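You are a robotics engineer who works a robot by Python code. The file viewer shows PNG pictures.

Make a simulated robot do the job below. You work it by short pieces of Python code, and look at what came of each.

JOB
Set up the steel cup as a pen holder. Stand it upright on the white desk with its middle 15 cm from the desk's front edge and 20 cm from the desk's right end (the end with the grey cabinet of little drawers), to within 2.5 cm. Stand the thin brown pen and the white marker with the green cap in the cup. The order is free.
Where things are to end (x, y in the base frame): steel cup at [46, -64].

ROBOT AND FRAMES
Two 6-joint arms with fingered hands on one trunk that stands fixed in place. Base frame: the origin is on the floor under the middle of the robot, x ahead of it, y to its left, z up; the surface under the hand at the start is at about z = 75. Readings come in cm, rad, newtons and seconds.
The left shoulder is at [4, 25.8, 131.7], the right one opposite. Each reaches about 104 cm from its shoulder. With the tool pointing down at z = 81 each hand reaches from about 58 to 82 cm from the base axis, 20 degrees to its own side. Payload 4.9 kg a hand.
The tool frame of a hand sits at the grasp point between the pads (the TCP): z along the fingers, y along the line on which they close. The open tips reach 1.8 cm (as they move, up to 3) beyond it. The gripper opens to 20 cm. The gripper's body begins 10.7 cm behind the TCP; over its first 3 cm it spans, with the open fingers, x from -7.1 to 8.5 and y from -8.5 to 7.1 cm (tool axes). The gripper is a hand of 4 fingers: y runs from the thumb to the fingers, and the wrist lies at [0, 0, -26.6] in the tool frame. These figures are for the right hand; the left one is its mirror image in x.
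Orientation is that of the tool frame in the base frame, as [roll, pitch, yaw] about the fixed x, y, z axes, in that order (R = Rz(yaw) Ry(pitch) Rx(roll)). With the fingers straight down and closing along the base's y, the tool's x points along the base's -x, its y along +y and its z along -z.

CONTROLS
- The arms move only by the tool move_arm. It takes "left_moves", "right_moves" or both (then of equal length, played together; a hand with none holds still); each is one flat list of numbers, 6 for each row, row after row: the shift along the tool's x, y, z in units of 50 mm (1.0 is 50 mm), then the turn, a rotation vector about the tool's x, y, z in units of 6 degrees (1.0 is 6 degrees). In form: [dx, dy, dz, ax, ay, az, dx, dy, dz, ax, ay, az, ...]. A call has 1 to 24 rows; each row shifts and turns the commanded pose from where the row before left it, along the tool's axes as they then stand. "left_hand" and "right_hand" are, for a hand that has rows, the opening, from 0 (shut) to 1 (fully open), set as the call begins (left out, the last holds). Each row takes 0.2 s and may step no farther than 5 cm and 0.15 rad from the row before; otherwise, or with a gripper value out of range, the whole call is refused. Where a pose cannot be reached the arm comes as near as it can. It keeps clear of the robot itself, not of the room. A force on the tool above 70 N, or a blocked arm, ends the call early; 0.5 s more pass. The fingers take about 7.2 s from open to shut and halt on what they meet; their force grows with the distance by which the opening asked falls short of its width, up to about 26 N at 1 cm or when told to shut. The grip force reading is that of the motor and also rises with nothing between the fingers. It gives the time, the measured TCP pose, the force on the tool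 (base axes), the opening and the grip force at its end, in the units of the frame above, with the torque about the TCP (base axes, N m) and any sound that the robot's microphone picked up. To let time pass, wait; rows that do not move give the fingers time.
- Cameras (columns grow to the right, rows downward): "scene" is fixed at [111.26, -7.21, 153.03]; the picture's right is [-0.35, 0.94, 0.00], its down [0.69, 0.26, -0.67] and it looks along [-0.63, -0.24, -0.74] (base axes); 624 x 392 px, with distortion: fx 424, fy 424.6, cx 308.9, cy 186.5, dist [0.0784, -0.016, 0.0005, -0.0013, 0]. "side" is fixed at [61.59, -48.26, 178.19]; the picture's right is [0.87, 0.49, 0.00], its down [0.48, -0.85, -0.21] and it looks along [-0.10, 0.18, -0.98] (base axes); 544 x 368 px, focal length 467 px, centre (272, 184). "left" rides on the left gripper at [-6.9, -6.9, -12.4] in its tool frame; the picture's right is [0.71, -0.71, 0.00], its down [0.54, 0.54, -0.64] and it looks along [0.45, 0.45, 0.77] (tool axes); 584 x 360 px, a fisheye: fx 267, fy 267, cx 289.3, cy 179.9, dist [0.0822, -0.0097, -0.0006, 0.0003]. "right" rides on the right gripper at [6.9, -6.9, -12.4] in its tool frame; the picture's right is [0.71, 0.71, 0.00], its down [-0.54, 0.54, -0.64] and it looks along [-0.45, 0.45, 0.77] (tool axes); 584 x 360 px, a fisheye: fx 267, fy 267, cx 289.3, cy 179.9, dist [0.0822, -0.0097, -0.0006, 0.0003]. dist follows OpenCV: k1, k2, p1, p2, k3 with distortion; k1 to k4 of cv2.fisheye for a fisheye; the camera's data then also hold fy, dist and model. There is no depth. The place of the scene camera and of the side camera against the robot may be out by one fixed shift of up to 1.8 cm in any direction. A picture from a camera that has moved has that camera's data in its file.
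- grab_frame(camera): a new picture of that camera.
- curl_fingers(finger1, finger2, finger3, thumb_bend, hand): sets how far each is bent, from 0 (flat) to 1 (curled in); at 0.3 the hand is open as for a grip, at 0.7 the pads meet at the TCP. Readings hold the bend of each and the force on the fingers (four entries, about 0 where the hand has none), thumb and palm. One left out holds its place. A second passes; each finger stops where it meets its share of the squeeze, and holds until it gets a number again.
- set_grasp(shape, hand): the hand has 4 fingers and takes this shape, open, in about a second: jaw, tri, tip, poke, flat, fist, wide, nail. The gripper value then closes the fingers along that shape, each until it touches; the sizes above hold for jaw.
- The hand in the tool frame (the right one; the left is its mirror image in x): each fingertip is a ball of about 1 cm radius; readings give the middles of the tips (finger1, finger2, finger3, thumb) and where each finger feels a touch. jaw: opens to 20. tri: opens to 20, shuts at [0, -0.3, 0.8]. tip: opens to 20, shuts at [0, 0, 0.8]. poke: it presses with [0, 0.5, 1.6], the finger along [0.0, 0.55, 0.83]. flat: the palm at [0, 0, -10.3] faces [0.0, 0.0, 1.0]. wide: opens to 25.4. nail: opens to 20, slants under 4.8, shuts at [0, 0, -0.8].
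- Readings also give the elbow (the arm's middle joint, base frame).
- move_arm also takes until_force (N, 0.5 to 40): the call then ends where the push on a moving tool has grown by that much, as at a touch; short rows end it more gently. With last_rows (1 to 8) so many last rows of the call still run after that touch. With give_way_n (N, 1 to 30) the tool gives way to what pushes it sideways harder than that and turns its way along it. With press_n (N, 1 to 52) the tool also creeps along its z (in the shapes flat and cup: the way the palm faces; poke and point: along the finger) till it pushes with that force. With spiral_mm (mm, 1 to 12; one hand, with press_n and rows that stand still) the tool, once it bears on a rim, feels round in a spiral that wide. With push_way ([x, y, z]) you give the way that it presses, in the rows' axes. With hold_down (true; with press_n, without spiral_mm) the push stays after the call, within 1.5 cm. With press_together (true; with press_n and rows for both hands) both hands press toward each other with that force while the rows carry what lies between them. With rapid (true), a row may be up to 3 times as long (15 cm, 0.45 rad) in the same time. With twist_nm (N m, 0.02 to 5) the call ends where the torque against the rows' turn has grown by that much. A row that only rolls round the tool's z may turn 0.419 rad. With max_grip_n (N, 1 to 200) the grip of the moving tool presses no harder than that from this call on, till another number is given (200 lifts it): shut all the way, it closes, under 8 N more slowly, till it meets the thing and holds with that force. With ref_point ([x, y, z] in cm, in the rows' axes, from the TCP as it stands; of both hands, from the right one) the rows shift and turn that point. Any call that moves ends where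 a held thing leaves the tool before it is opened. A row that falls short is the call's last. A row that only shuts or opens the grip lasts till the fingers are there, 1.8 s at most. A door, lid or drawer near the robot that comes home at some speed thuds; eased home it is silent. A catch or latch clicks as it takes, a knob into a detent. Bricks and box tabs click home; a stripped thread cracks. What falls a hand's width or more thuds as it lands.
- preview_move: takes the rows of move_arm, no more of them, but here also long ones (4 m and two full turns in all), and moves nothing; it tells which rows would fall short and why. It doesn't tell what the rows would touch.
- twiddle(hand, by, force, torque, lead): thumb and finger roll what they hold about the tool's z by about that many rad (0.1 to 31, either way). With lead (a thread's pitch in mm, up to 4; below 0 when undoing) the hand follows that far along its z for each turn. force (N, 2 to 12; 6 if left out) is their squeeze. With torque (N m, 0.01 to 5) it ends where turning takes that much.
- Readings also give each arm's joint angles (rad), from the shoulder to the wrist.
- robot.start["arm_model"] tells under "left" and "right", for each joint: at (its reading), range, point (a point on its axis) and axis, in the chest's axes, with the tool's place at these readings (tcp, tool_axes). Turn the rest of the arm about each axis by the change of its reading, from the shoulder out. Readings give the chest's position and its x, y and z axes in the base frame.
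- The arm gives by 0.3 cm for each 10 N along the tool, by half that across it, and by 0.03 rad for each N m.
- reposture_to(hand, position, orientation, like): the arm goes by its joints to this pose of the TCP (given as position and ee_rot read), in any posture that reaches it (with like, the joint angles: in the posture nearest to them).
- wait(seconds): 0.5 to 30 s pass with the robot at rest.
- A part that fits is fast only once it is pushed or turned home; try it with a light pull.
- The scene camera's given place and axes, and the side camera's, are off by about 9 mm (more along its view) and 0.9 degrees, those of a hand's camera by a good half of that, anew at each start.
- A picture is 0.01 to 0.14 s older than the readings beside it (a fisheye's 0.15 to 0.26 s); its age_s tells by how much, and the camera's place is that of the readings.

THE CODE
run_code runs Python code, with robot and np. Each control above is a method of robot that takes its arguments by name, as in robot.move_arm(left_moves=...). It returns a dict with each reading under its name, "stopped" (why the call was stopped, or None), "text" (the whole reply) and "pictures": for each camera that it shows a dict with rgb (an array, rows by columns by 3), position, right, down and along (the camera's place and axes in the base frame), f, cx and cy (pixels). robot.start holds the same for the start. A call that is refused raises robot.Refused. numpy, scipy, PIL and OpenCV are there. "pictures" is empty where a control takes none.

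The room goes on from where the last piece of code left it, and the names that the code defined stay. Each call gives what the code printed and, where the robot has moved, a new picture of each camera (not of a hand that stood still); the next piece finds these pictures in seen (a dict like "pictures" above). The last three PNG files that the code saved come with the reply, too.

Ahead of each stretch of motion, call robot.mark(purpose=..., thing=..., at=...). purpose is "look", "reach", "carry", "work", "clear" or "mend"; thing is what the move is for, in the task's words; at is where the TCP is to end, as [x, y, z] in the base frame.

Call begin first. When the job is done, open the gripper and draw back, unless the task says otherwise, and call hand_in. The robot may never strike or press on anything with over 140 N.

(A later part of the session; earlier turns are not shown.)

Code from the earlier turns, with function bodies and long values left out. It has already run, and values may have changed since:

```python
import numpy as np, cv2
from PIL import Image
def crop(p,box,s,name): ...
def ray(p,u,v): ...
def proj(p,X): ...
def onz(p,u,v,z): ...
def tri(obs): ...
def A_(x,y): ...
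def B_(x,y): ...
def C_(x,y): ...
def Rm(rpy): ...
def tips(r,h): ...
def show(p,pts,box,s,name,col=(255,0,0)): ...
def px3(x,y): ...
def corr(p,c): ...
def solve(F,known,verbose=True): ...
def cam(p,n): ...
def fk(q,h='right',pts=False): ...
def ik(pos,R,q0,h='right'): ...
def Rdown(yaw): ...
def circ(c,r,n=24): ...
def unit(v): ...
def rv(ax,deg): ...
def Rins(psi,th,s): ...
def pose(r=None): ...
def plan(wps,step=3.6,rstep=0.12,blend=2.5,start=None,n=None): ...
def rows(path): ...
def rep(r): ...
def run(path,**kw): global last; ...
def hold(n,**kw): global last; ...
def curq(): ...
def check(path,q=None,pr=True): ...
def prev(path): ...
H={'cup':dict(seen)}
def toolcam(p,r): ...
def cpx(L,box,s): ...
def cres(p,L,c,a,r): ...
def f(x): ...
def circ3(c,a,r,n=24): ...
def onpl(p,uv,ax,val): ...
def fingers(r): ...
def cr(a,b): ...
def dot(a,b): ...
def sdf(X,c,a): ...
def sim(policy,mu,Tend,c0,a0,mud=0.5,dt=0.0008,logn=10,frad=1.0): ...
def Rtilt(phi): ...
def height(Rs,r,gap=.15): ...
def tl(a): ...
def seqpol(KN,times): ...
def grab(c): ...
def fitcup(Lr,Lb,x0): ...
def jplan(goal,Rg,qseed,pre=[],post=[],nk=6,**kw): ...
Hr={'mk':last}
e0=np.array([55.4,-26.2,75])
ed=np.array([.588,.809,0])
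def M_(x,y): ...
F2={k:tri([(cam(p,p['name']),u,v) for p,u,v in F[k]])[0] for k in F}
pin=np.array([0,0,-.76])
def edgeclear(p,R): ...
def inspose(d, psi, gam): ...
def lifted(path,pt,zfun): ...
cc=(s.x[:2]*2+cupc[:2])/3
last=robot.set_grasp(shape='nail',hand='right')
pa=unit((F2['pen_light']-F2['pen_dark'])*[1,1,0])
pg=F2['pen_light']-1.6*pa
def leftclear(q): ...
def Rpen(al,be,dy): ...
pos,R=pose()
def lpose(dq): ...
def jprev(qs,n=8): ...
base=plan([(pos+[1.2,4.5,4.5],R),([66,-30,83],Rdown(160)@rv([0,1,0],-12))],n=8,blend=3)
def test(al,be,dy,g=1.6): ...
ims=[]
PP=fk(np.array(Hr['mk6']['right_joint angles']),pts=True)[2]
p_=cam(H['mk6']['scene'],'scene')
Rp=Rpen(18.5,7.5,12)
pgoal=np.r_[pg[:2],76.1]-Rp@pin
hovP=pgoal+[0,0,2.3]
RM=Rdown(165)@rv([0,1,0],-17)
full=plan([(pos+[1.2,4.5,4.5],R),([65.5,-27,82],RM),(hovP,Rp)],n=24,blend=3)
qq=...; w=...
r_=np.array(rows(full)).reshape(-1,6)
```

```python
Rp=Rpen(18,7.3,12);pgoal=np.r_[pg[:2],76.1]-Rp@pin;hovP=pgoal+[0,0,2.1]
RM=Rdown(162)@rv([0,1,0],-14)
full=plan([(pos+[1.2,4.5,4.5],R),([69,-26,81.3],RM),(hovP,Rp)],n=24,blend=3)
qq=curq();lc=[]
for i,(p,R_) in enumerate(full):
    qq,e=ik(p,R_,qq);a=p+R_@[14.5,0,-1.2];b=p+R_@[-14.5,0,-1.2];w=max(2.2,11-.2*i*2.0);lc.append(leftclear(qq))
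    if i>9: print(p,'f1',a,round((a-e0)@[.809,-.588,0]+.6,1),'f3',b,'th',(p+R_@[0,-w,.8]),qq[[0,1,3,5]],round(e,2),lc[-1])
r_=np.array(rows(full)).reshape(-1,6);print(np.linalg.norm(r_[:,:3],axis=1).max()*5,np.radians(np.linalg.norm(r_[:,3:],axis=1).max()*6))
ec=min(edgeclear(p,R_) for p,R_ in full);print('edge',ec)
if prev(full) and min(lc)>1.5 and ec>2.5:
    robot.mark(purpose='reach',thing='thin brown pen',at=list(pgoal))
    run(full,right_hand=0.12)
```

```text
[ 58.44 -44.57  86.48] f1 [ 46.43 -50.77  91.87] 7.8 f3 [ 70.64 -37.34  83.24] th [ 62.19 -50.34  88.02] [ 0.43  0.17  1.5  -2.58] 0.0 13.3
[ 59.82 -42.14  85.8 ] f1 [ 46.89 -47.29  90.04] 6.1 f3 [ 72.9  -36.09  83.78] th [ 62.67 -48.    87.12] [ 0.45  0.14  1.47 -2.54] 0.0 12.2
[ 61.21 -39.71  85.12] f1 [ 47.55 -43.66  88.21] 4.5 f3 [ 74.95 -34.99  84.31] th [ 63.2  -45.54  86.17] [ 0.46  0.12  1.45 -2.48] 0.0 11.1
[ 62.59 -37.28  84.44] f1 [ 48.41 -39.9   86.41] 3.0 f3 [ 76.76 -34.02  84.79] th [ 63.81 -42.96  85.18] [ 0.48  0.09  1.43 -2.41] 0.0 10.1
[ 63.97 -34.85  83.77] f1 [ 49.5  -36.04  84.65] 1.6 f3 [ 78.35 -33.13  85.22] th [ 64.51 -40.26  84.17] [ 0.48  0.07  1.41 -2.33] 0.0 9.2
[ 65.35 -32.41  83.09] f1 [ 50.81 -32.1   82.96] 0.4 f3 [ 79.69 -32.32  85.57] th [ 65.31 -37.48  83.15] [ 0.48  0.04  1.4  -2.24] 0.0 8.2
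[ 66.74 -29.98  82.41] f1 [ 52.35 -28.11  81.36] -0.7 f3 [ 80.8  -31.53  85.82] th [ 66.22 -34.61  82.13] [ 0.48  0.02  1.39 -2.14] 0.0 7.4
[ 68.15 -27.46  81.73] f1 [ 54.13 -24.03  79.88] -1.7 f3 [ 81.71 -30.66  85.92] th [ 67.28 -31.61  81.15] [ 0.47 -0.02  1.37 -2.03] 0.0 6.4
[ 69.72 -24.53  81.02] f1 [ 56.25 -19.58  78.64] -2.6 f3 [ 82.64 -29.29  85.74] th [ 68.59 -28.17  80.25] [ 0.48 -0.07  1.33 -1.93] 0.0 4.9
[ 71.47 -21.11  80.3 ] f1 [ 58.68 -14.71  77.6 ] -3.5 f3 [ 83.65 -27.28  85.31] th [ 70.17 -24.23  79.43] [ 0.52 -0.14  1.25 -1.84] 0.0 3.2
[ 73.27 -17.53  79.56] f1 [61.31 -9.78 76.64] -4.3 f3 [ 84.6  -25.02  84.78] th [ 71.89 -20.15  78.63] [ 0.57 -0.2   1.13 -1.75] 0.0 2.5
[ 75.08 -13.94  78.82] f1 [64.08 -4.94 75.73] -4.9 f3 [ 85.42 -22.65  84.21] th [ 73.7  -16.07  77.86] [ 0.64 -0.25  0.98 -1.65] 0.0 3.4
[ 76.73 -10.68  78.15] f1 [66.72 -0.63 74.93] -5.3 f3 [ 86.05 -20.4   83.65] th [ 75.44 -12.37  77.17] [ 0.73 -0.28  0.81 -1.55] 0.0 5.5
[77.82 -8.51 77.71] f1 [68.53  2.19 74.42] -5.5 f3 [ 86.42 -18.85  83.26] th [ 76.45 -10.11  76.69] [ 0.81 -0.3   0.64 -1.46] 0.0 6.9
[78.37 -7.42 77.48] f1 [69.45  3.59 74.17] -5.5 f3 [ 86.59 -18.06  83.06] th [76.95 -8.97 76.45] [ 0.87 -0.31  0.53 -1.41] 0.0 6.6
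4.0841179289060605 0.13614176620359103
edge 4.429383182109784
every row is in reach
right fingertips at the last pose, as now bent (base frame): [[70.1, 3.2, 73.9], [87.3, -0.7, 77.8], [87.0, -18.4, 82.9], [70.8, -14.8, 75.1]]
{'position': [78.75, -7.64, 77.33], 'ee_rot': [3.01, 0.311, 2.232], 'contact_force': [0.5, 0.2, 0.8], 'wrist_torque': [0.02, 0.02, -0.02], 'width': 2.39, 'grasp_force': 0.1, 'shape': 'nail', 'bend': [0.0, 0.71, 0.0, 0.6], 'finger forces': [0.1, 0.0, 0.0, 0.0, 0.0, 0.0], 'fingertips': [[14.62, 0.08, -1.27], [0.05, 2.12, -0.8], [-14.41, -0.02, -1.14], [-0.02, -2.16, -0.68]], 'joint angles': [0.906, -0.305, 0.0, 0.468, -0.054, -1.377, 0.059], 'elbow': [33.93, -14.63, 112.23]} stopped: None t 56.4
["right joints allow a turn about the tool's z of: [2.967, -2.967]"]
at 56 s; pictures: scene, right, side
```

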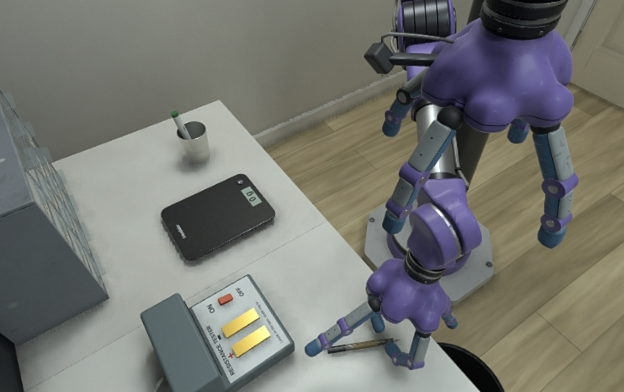

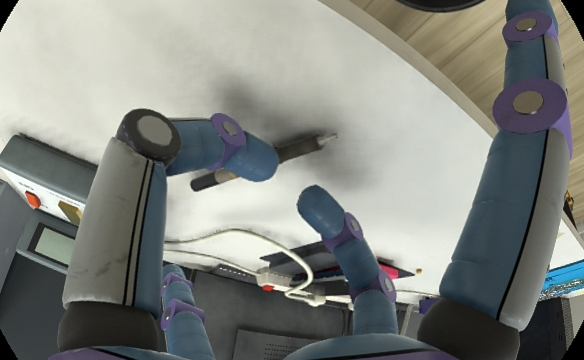

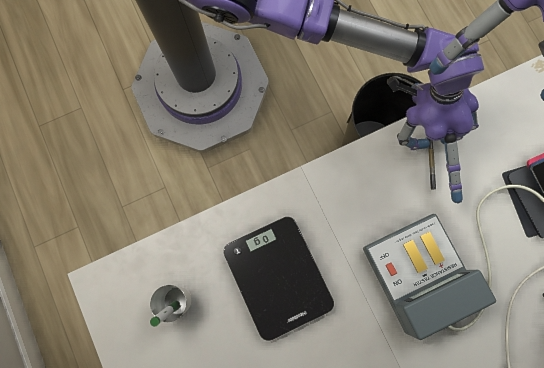

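```python
H['pen']=dict(seen);Hr['pen']=last
pr=cam(seen['right'],'right');Tp=tips(last,'right');print(Tp)
pts=np.vstack([F2['pen_dark'],F2['pen_light'],Tp,[e0+ed*t for t in range(0,50,3)]])
show(pr,pts,(170,90,400,260),6,'a.png')
show(cam(seen['scene'],'scene'),pts,(300,290,470,385),8,'b.png')
gl=grab('left');show(cam(gl,'left'),pts,(200,0,400,140),6,'c.png')
```

```text
[[ 69.9    3.6   74.06]
 [ 80.1   -6.12  78.33]
 [ 86.83 -18.3   82.81]
 [ 76.93  -8.93  77.71]]
at 56 s; pictures: a.png, b.png, c.png
```

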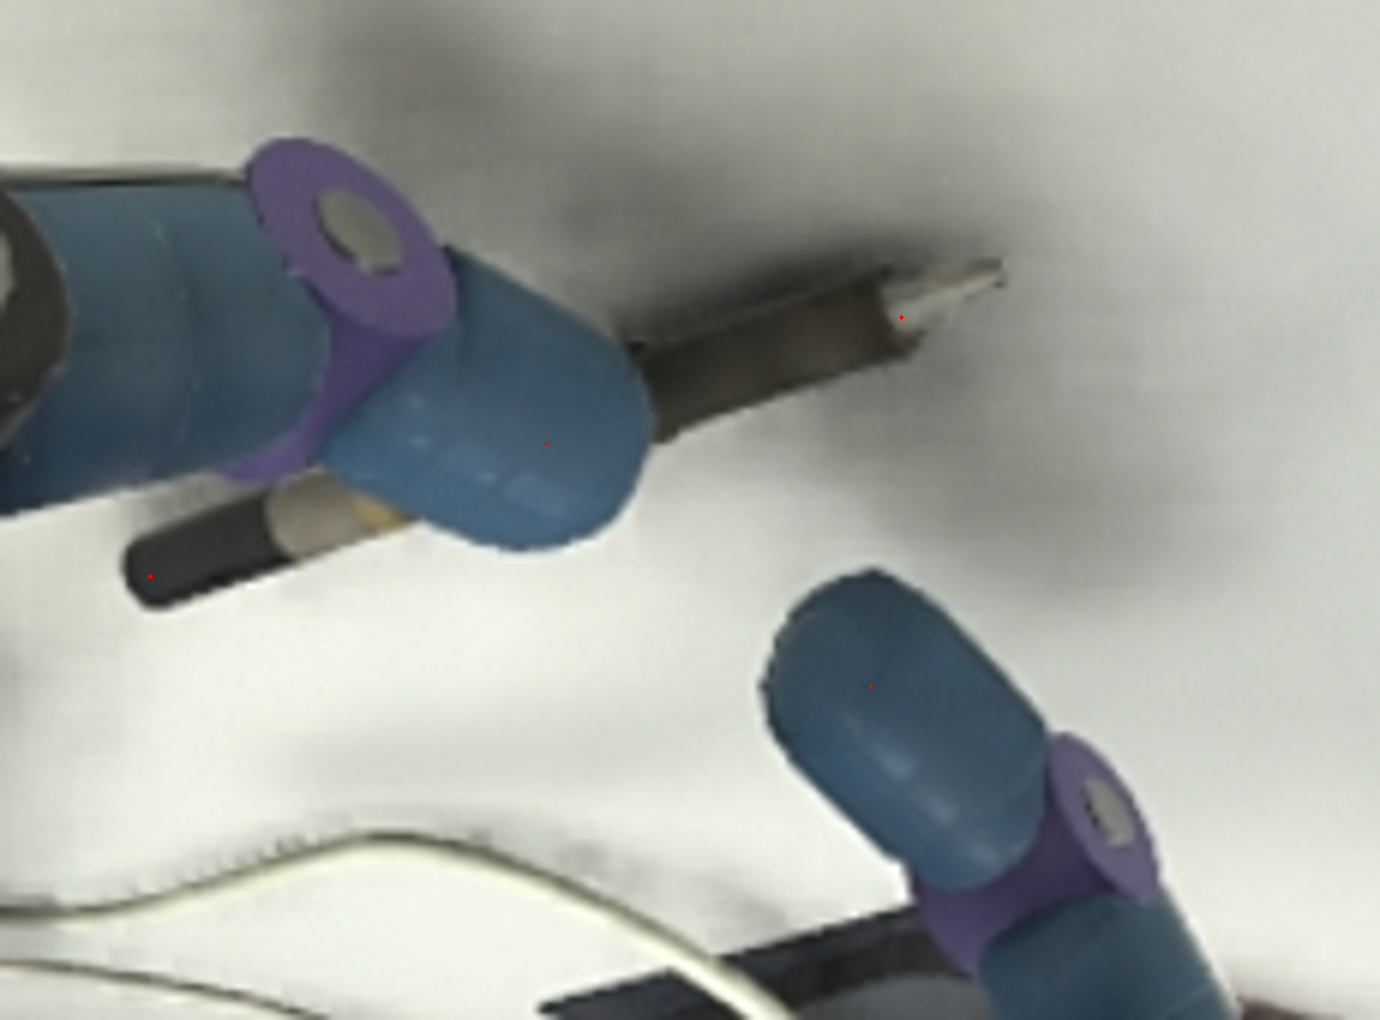

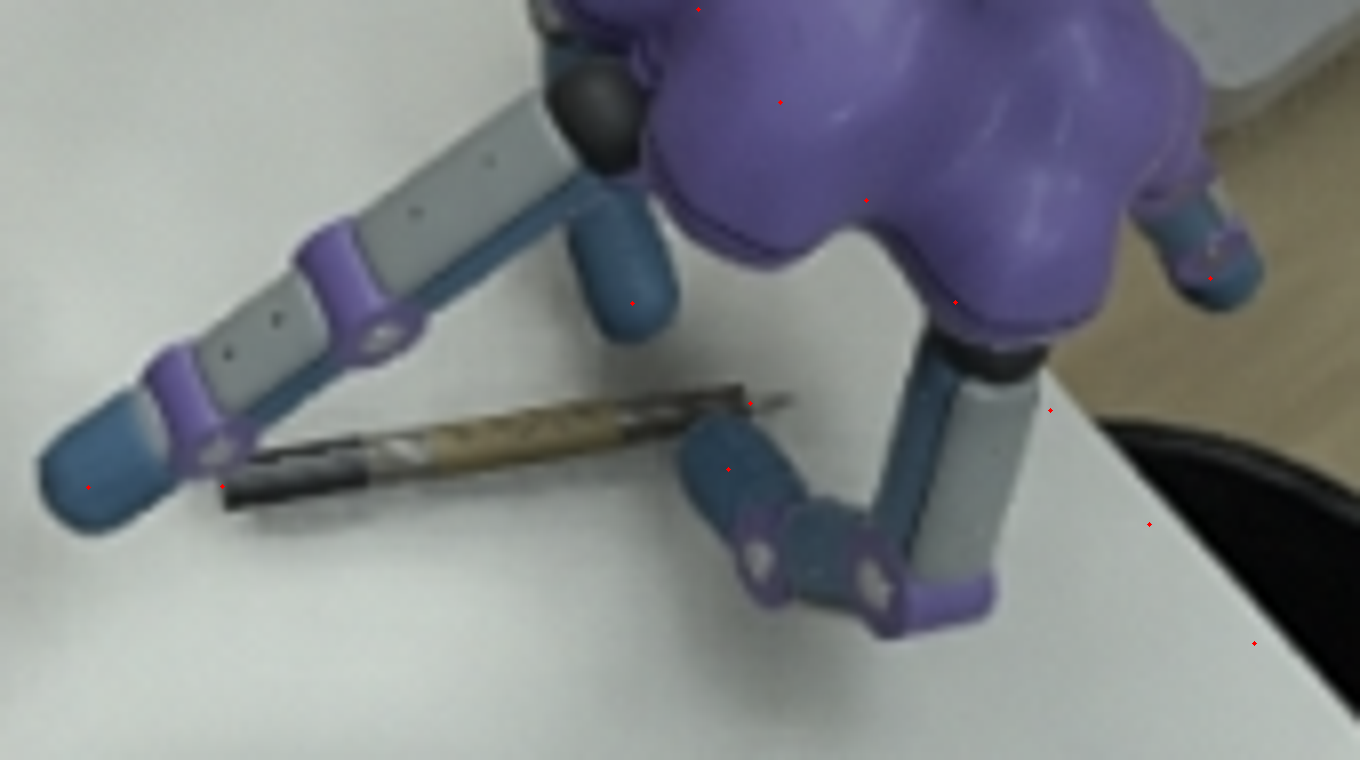

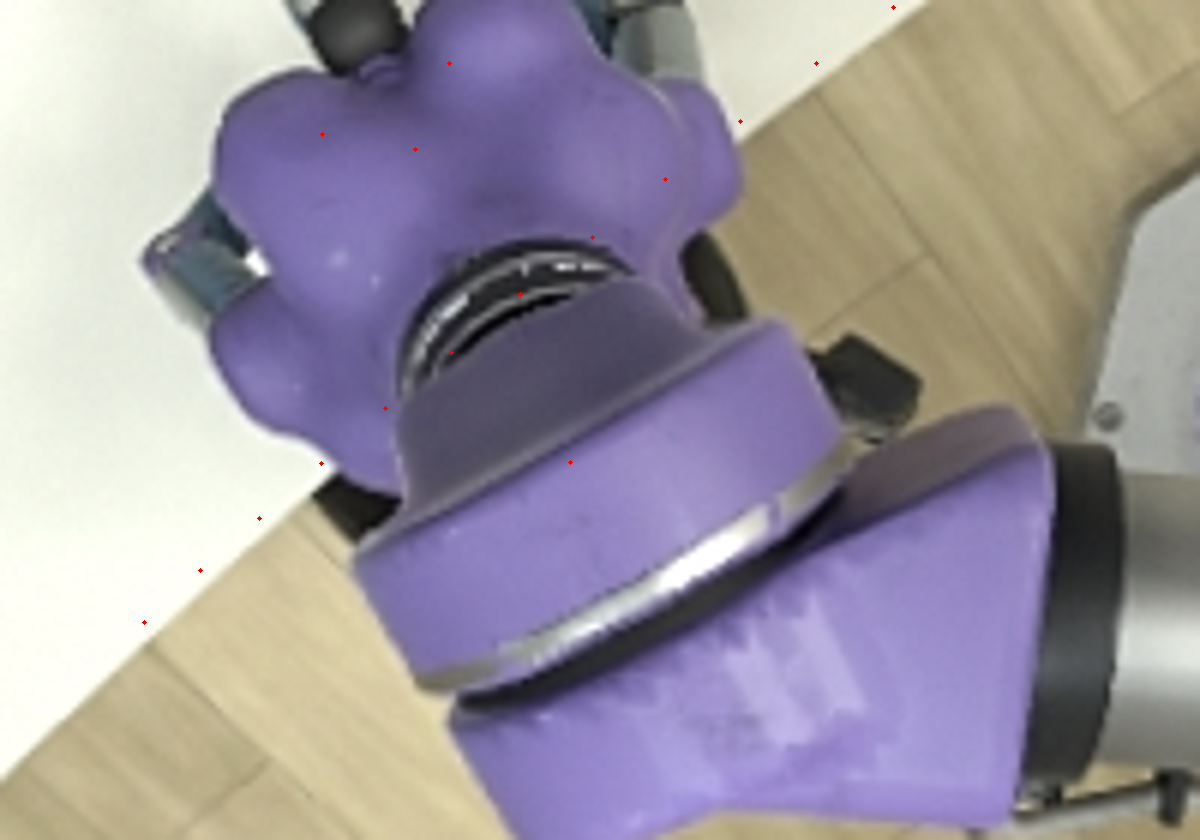

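```python
pos,R=pose();mid=(Tp[1]+Tp[3])/2
goal=pos+np.array([78.13,-7.36,76.65])-mid
path=plan([(goal,R)],n=4)
if prev(path):
    robot.mark(purpose='reach',thing='thin brown pen',at=[goal[0],goal[1],75.5])
    run(path);print(tips(last,'right'))
    pw=[float(v) for v in R.T@[0,0,-1]]
    hold(7,press_n=3,push_way=pw);print(tips(last,'right'))
    show(grab('right'),[],(170,90,400,260),6,'a.png')
```

```text
every row is in reach
right fingertips at the last pose, as now bent (base frame): [[69.4, 3.7, 72.7], [79.7, -6.0, 76.9], [86.5, -18.1, 81.3], [76.5, -8.7, 76.4]]
{'position': [78.36, -7.5, 75.87], 'ee_rot': [3.006, 0.31, 2.233], 'contact_force': [0.1, -0.1, -0.1], 'wrist_torque': [0.01, 0.01, 0.0], 'width': 2.39, 'grasp_force': 0.0, 'shape': 'nail', 'bend': [0.0, 0.71, 0.0, 0.6], 'finger forces': [0.0, 0.0, 0.0, 0.0, 0.1, 0.1], 'fingertips': [[14.62, 0.08, -1.27], [0.05, 2.12, -0.8], [-14.41, -0.02, -1.14], [-0.02, -2.16, -0.68]], 'joint angles': [0.909, -0.305, 0.0, 0.426, -0.073, -1.333, 0.059], 'elbow': [34.03, -14.76, 112.33]} stopped: None t 57.4
["right joints allow a turn about the tool's z of: [2.967, -2.967]"]
[[ 69.49   3.73  72.62]
 [ 79.7   -5.98  76.88]
 [ 86.45 -18.16  81.34]
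 [ 76.54  -8.8   76.24]]
{'position': [78.31, -7.5, 75.5], 'ee_rot': [3.01, 0.312, 2.234], 'contact_force': [-0.4, -0.6, 2.7], 'mean force': [-0.25, -0.21, 1.88], 'wrist_torque': [0.0, 0.08, 0.02], 'width': 2.45, 'grasp_force': 0.1, 'shape': 'nail', 'bend': [0.0, 0.71, 0.0, 0.6], 'finger forces': [0.0, 0.1, 0.0, 0.0, 2.6, 0.1], 'fingertips': [[14.62, 0.08, -1.27], [0.05, 2.12, -0.8], [-14.41, -0.02, -1.14], [-0.04, -2.19, -0.79]], 'touch': [None, None, None, [0.59, -2.45, -0.04]], 'joint angles': [0.932, -0.304, 0.0, 0.377, -0.086, -1.304, 0.063], 'elbow': [34.66, -14.7, 113.25]} stopped: None t 59.0
["right joints allow a turn about the tool's z of: [2.967, -2.967]"]
[[ 69.44   3.72  72.22]
 [ 79.65  -5.97  76.5 ]
 [ 86.41 -18.14  81.  ]
 [ 76.45  -8.81  75.98]]
at 59 s; pictures: scene, right, side, a.png
```

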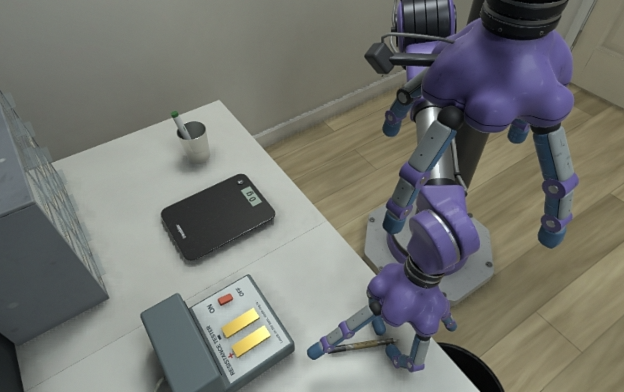

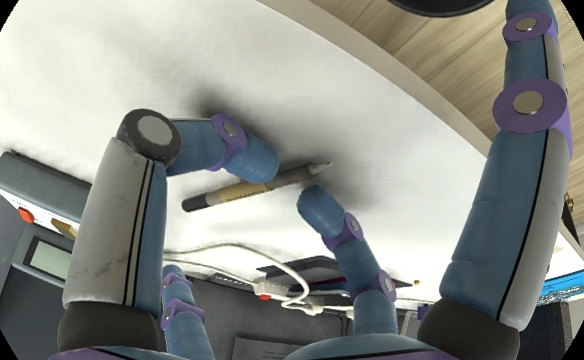

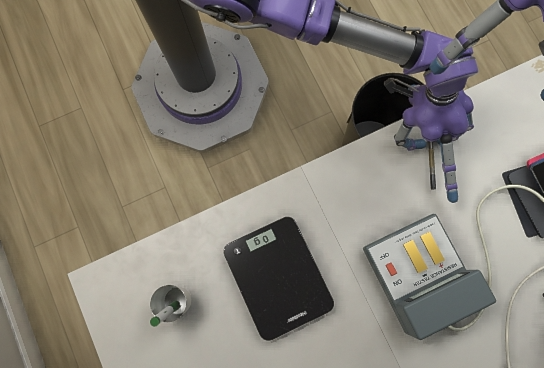

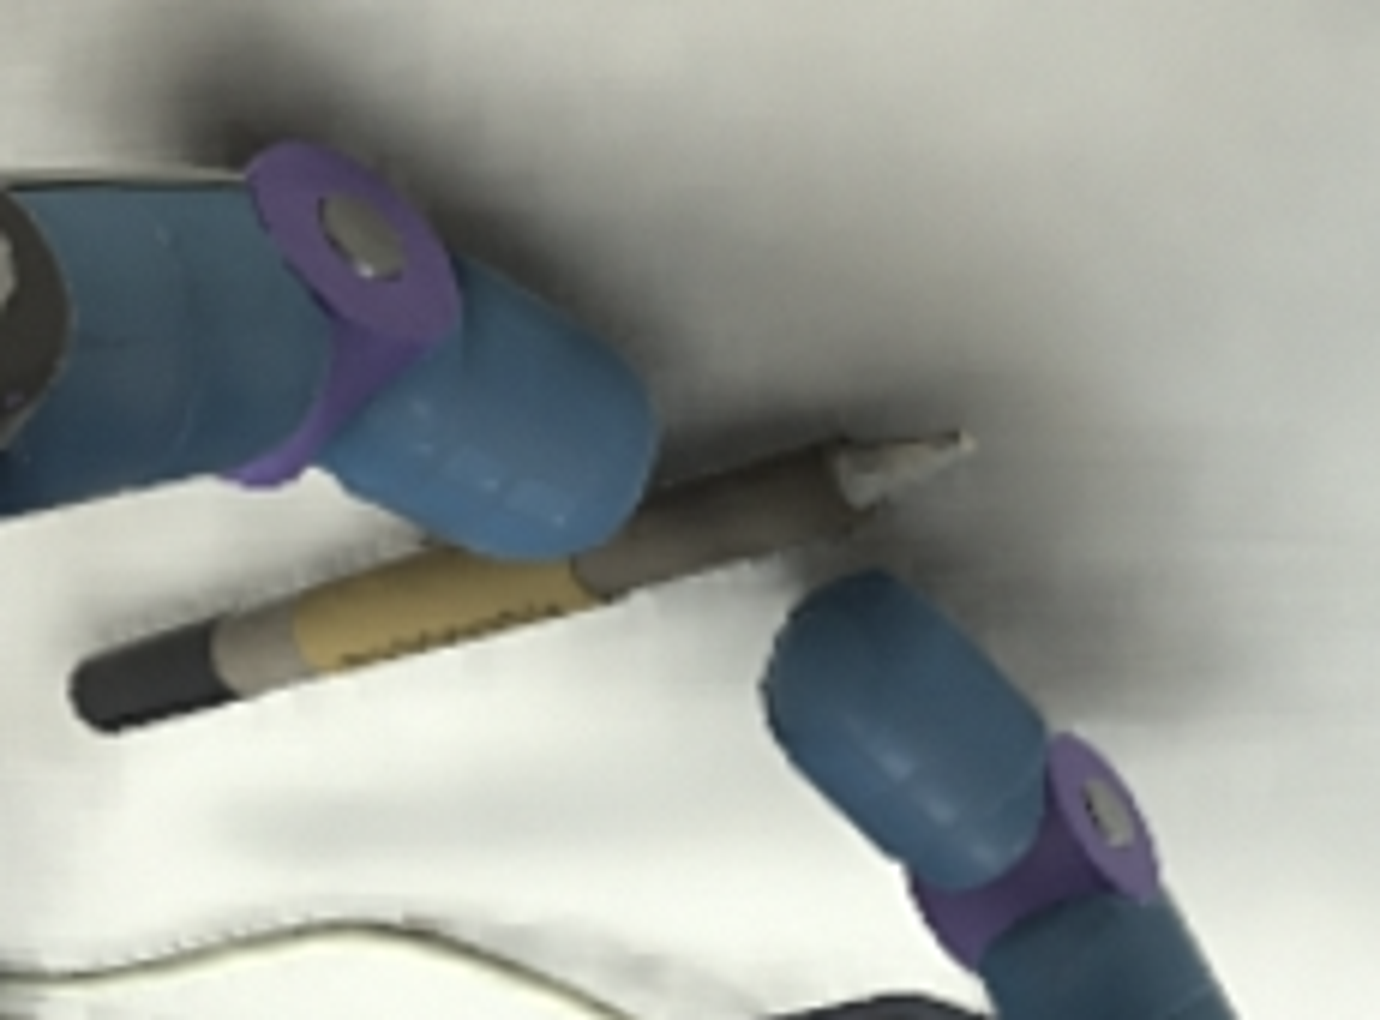

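```python
hold(1,right_hand=0.0,max_grip_n=5,press_n=3,push_way=pw);print(tips(last,'right'))
show(grab('right'),[],(170,90,400,260),6,'a.png')
```

```text
{'position': [78.48, -7.41, 75.37], 'ee_rot': [3.009, 0.309, 2.233], 'contact_force': [-0.1, -0.7, 1.8], 'wrist_torque': [-0.01, 0.06, 0.01], 'width': 0.94, 'grasp_force': 5.2, 'shape': 'nail', 'bend': [0.22, 0.74, 0.17, 0.63], 'finger forces': [0.0, 3.2, 0.0, 0.0, 5.7, 0.1], 'fingertips': [[12.19, 0.03, 0.33], [0.14, 1.24, -0.95], [-12.63, 0.04, 0.24], [-0.02, -1.34, -0.91]], 'touch': [None, [0.16, 0.52, -0.78], None, [0.17, -1.07, -0.39]], 'joint angles': [0.934, -0.302, 0.0, 0.368, -0.087, -1.297, 0.063], 'elbow': [34.38, -14.71, 113.3]} stopped: None t 61.1
["right joints allow a turn about the tool's z of: [2.967, -2.967]"]
[[ 71.46   1.72  71.36]
 [ 79.06  -6.36  76.38]
 [ 85.98 -16.91  78.99]
 [ 77.21  -8.14  76.07]]
at 61 s; pictures: scene, right, side, a.png
```

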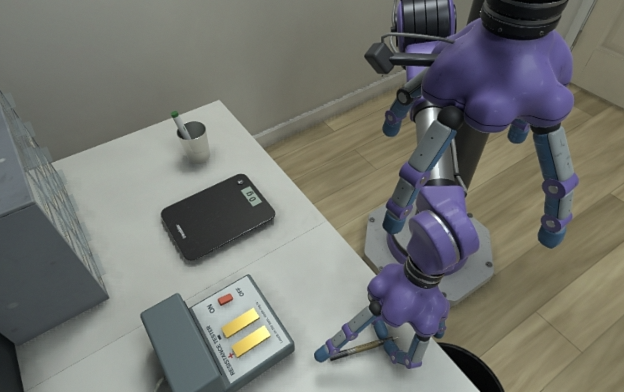

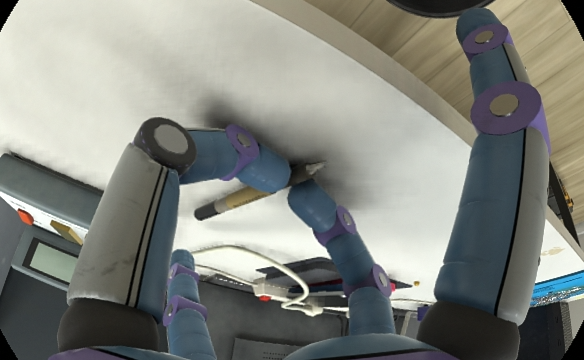

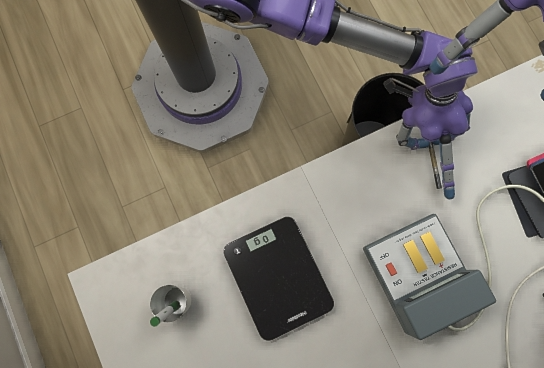

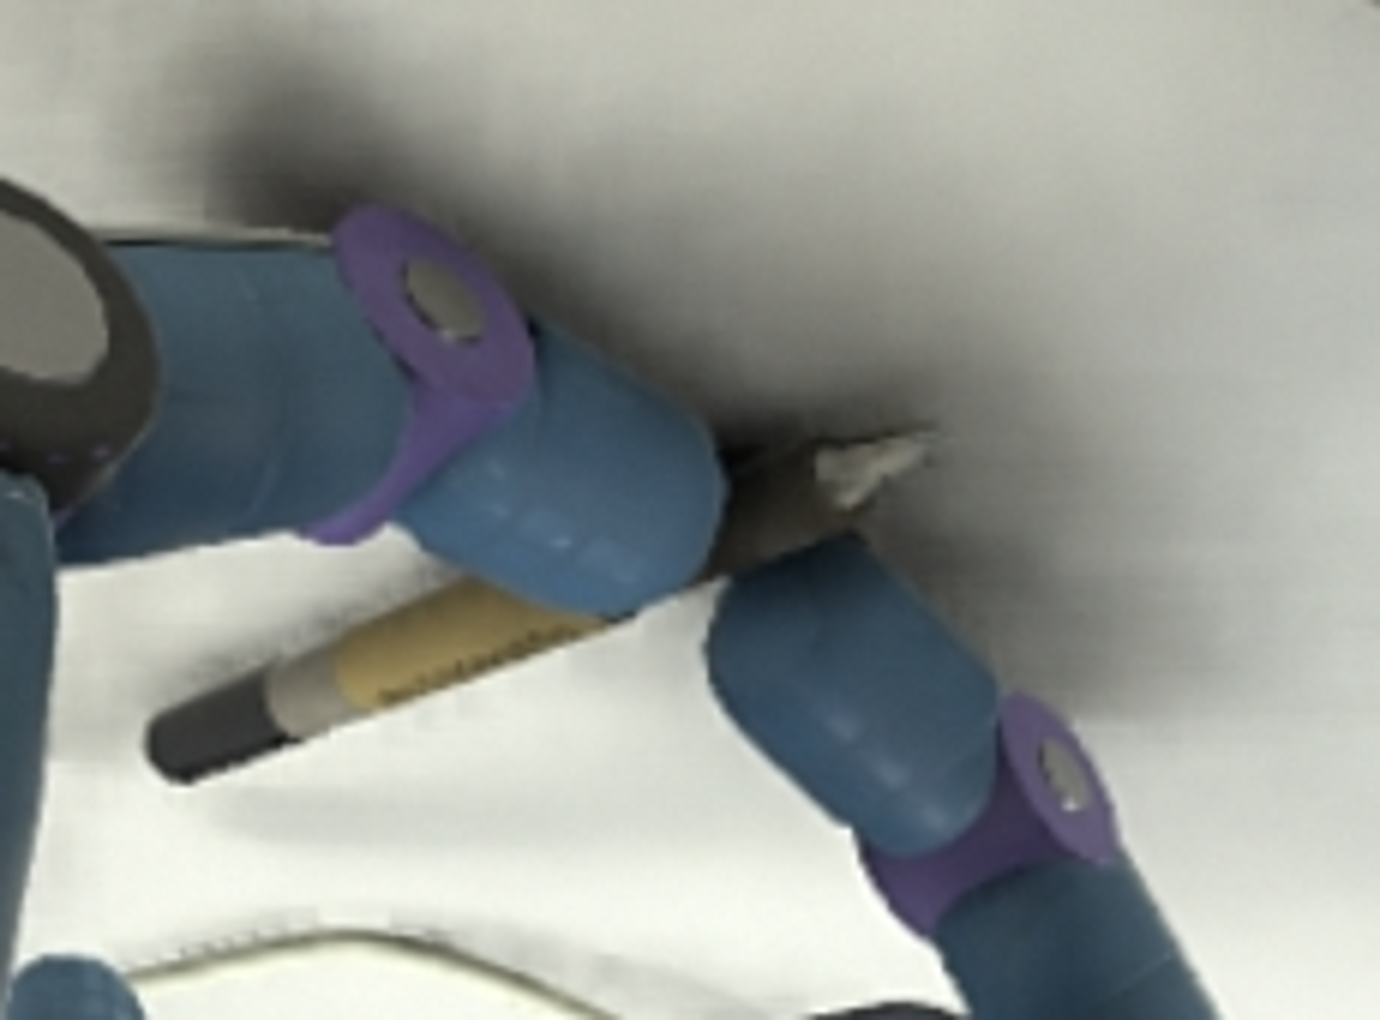

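```python
pos,R=pose();goal=pos+[0,0,3.2]
path=plan([(goal,R)],step=.8)
if prev(path):
    robot.mark(purpose='carry',thing='thin brown pen',at=[47.5,-67,87])
    run(path)
    show(grab('right'),[],(170,90,400,260),6,'a.png');show(grab('scene'),[],(300,280,470,375),8,'b.png');show(grab('side'),[],(400,110,490,210),9,'c.png')
```

```text
every row is in reach
right fingertips at the last pose, as now bent (base frame): [[71.3, 1.7, 74.4], [79.1, -6.4, 79.4], [85.9, -16.9, 82.0], [77.2, -8.2, 79.1]]
{'position': [78.33, -7.63, 78.44], 'ee_rot': [3.009, 0.309, 2.233], 'contact_force': [0.7, -0.5, -0.9], 'wrist_torque': [0.03, -0.02, 0.01], 'width': 0.8, 'grasp_force': 5.6, 'shape': 'nail', 'bend': [0.22, 0.74, 0.18, 0.63], 'finger forces': [0.1, 2.9, 0.0, 0.0, 2.9, 0.0], 'fingertips': [[12.06, -0.04, 0.38], [0.02, 1.3, -0.8], [-12.56, -0.01, 0.34], [-0.02, -1.34, -0.91]], 'touch': [None, [0.22, 0.45, -0.68], None, [-0.26, -0.44, -0.57]], 'joint angles': [0.86, -0.316, 0.0, 0.574, -0.031, -1.45, 0.054], 'elbow': [33.24, -13.94, 110.84]} stopped: None t 62.8
["right joints allow a turn about the tool's z of: [2.967, -2.967]"]
at 63 s; pictures: scene, right, side, a.png, b.png, c.png
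```

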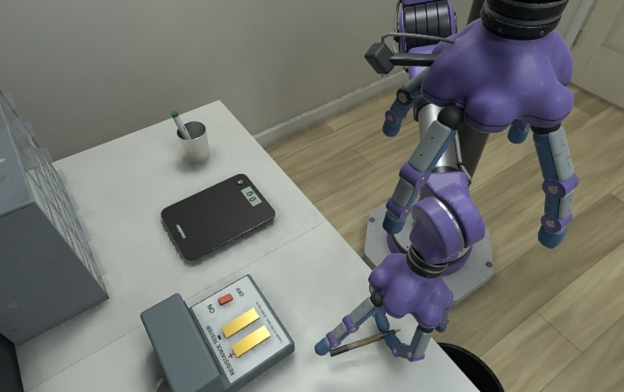

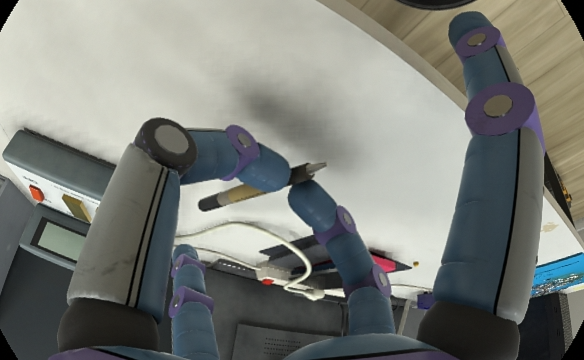

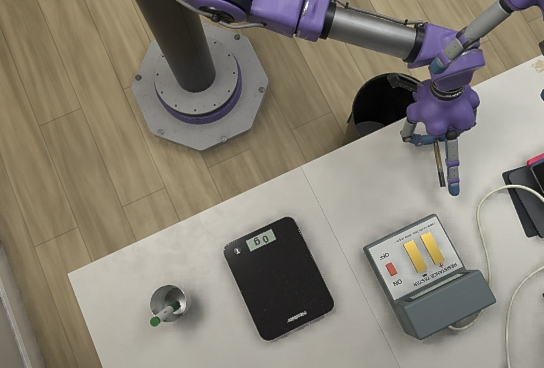

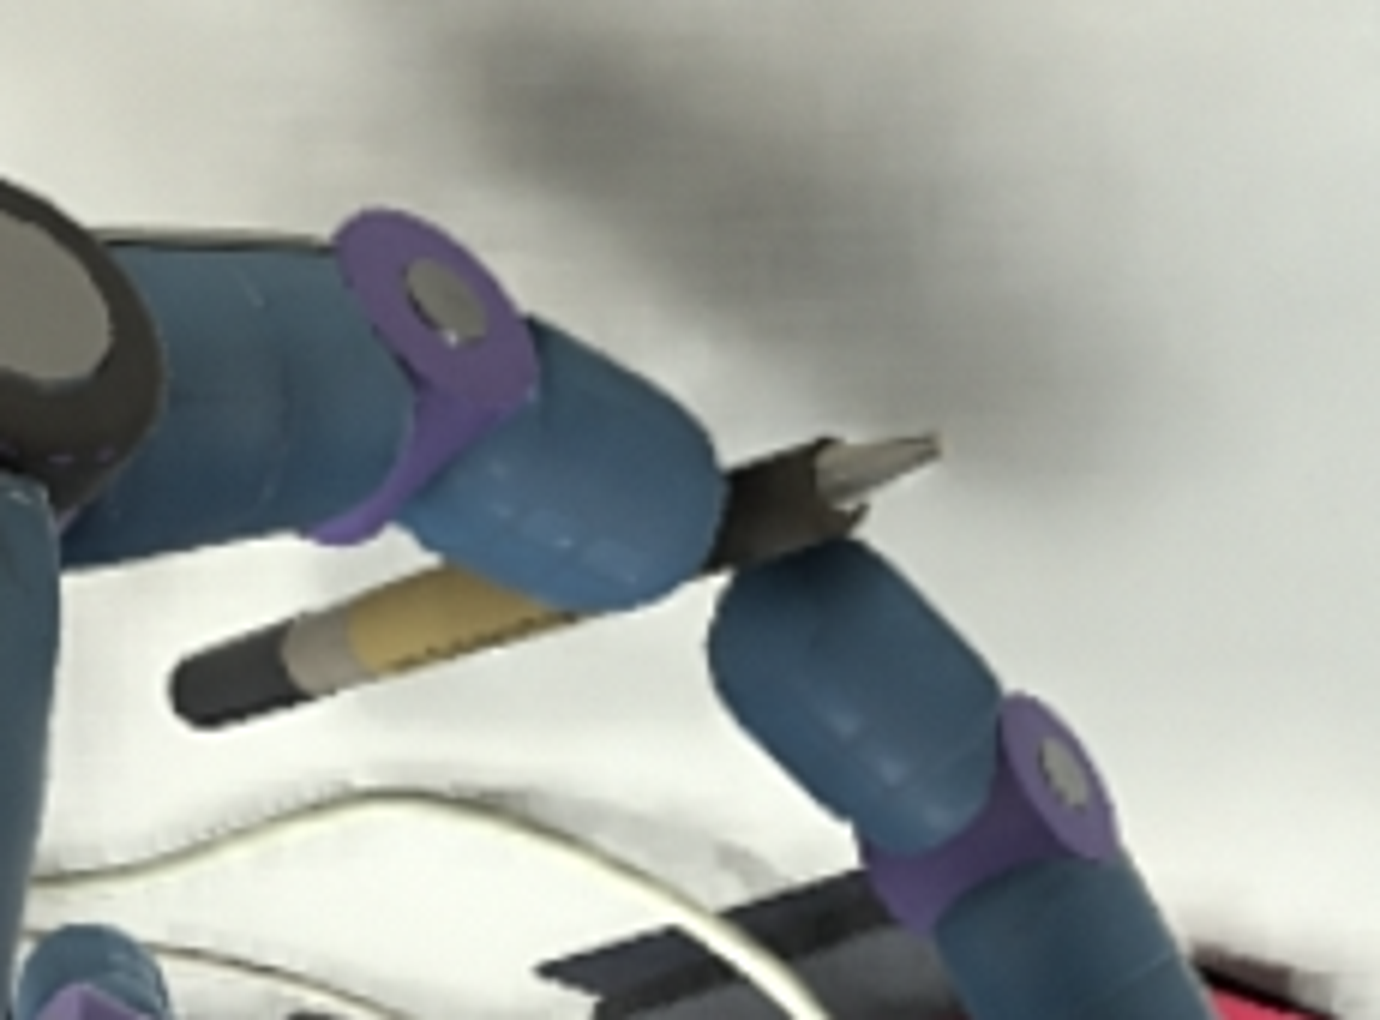

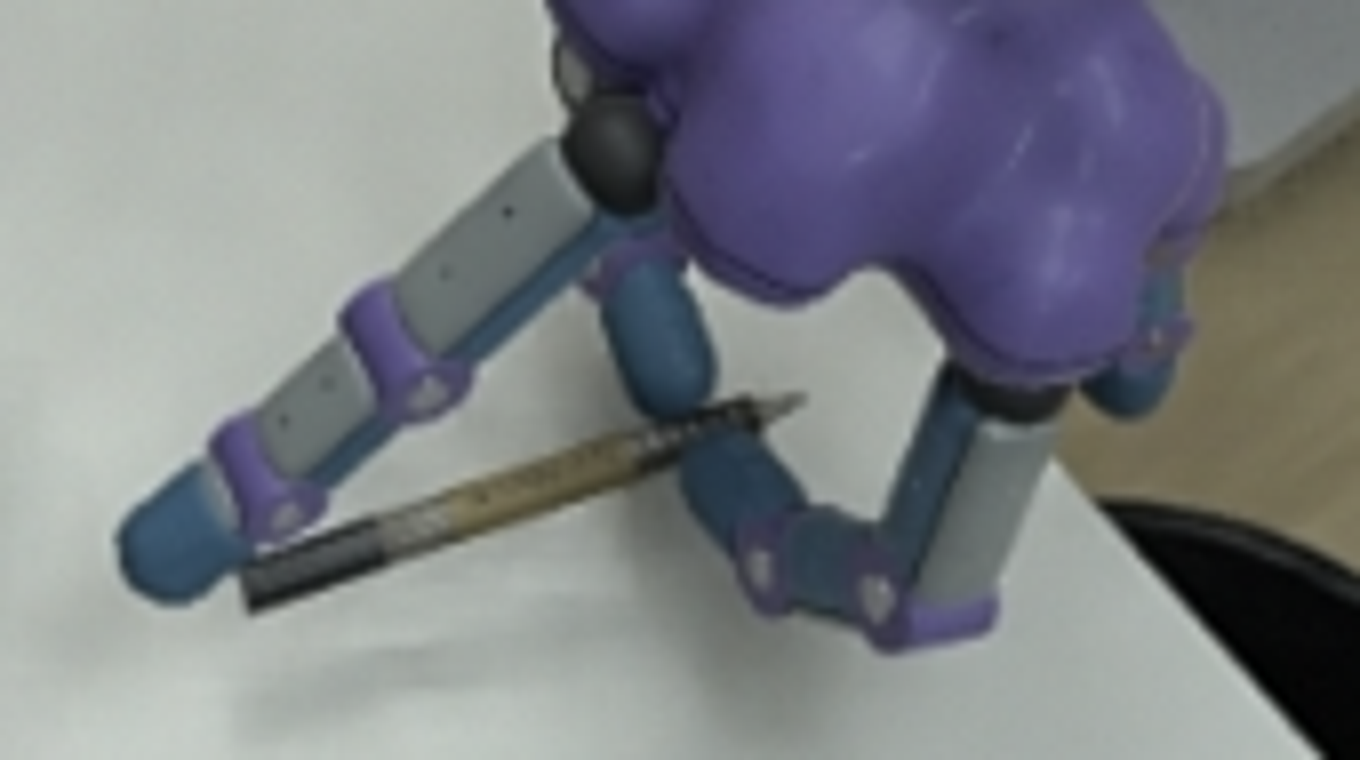

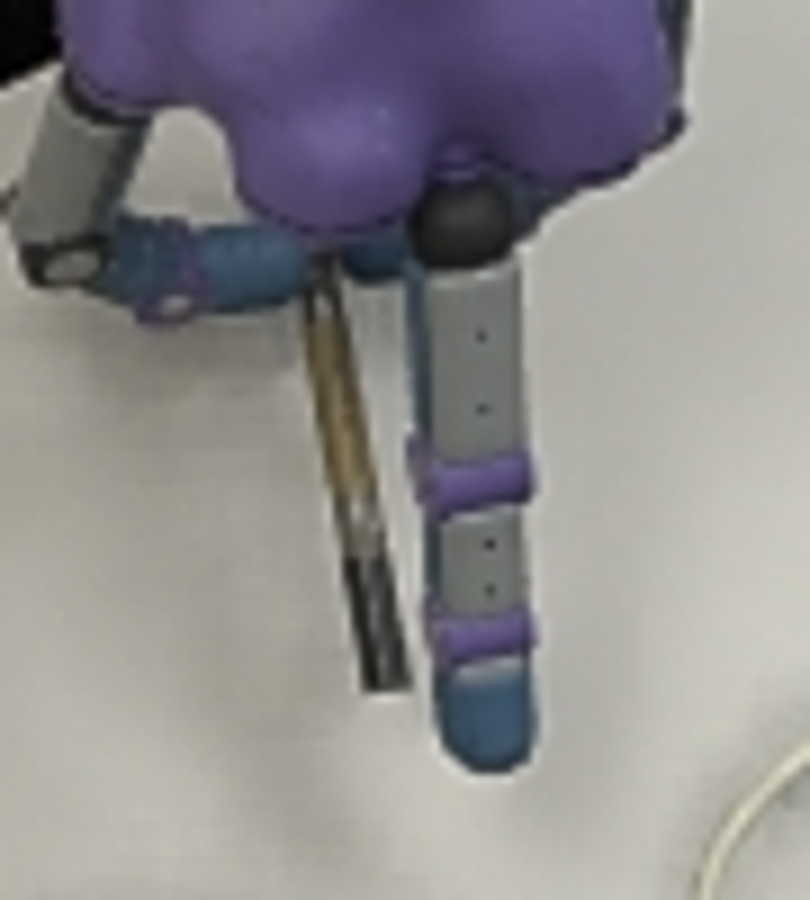

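```python
H['pen2']=dict(seen);Hr['pen2']=last
pos,R=pose();pr,pc,ps=[cam(seen[n],n) for n in('right','scene','side')]
X,e=tri([(pr,*cpx([(203,692)],(170,90),6)[0]),(pc,*cpx([(246,590)],(300,280),8)[0]),(ps,*cpx([(387,688)],(400,110),9)[0])]);pD=R.T@(X-pos);print(X,e,pD)
X,e=tri([(pr,*cpx([(838,480)],(170,90),6)[0]),(pc,*cpx([(756,413)],(300,280),8)[0])]);pL=R.T@(X-pos);print(X,e,pL,np.linalg.norm(pD-pL));pd_=unit(pD-pL);print(pd_)
ims=[]
cp=np.vstack([circ([*cc,83.9],3.58)])
for n,b in [('scene',(160,105,220,165)),('side',(140,275,200,335))]:
    show(cam(seen[n],n),cp,b,10,'t.png');ims.append(np.array(Image.open('t.png')))
Image.fromarray(np.hstack(ims)).save('t.png')
```

```text
[ 84.31 -15.71  77.81] [0.05, 0.06, 0.03] [-9.38 -0.73  3.59]
[77.13 -6.17 78.7 ] [0.02, 0.02] [ 1.72  0.06 -0.83] 11.973155602709268
[-0.93 -0.07  0.37]
at 63 s; pictures: t.png
```

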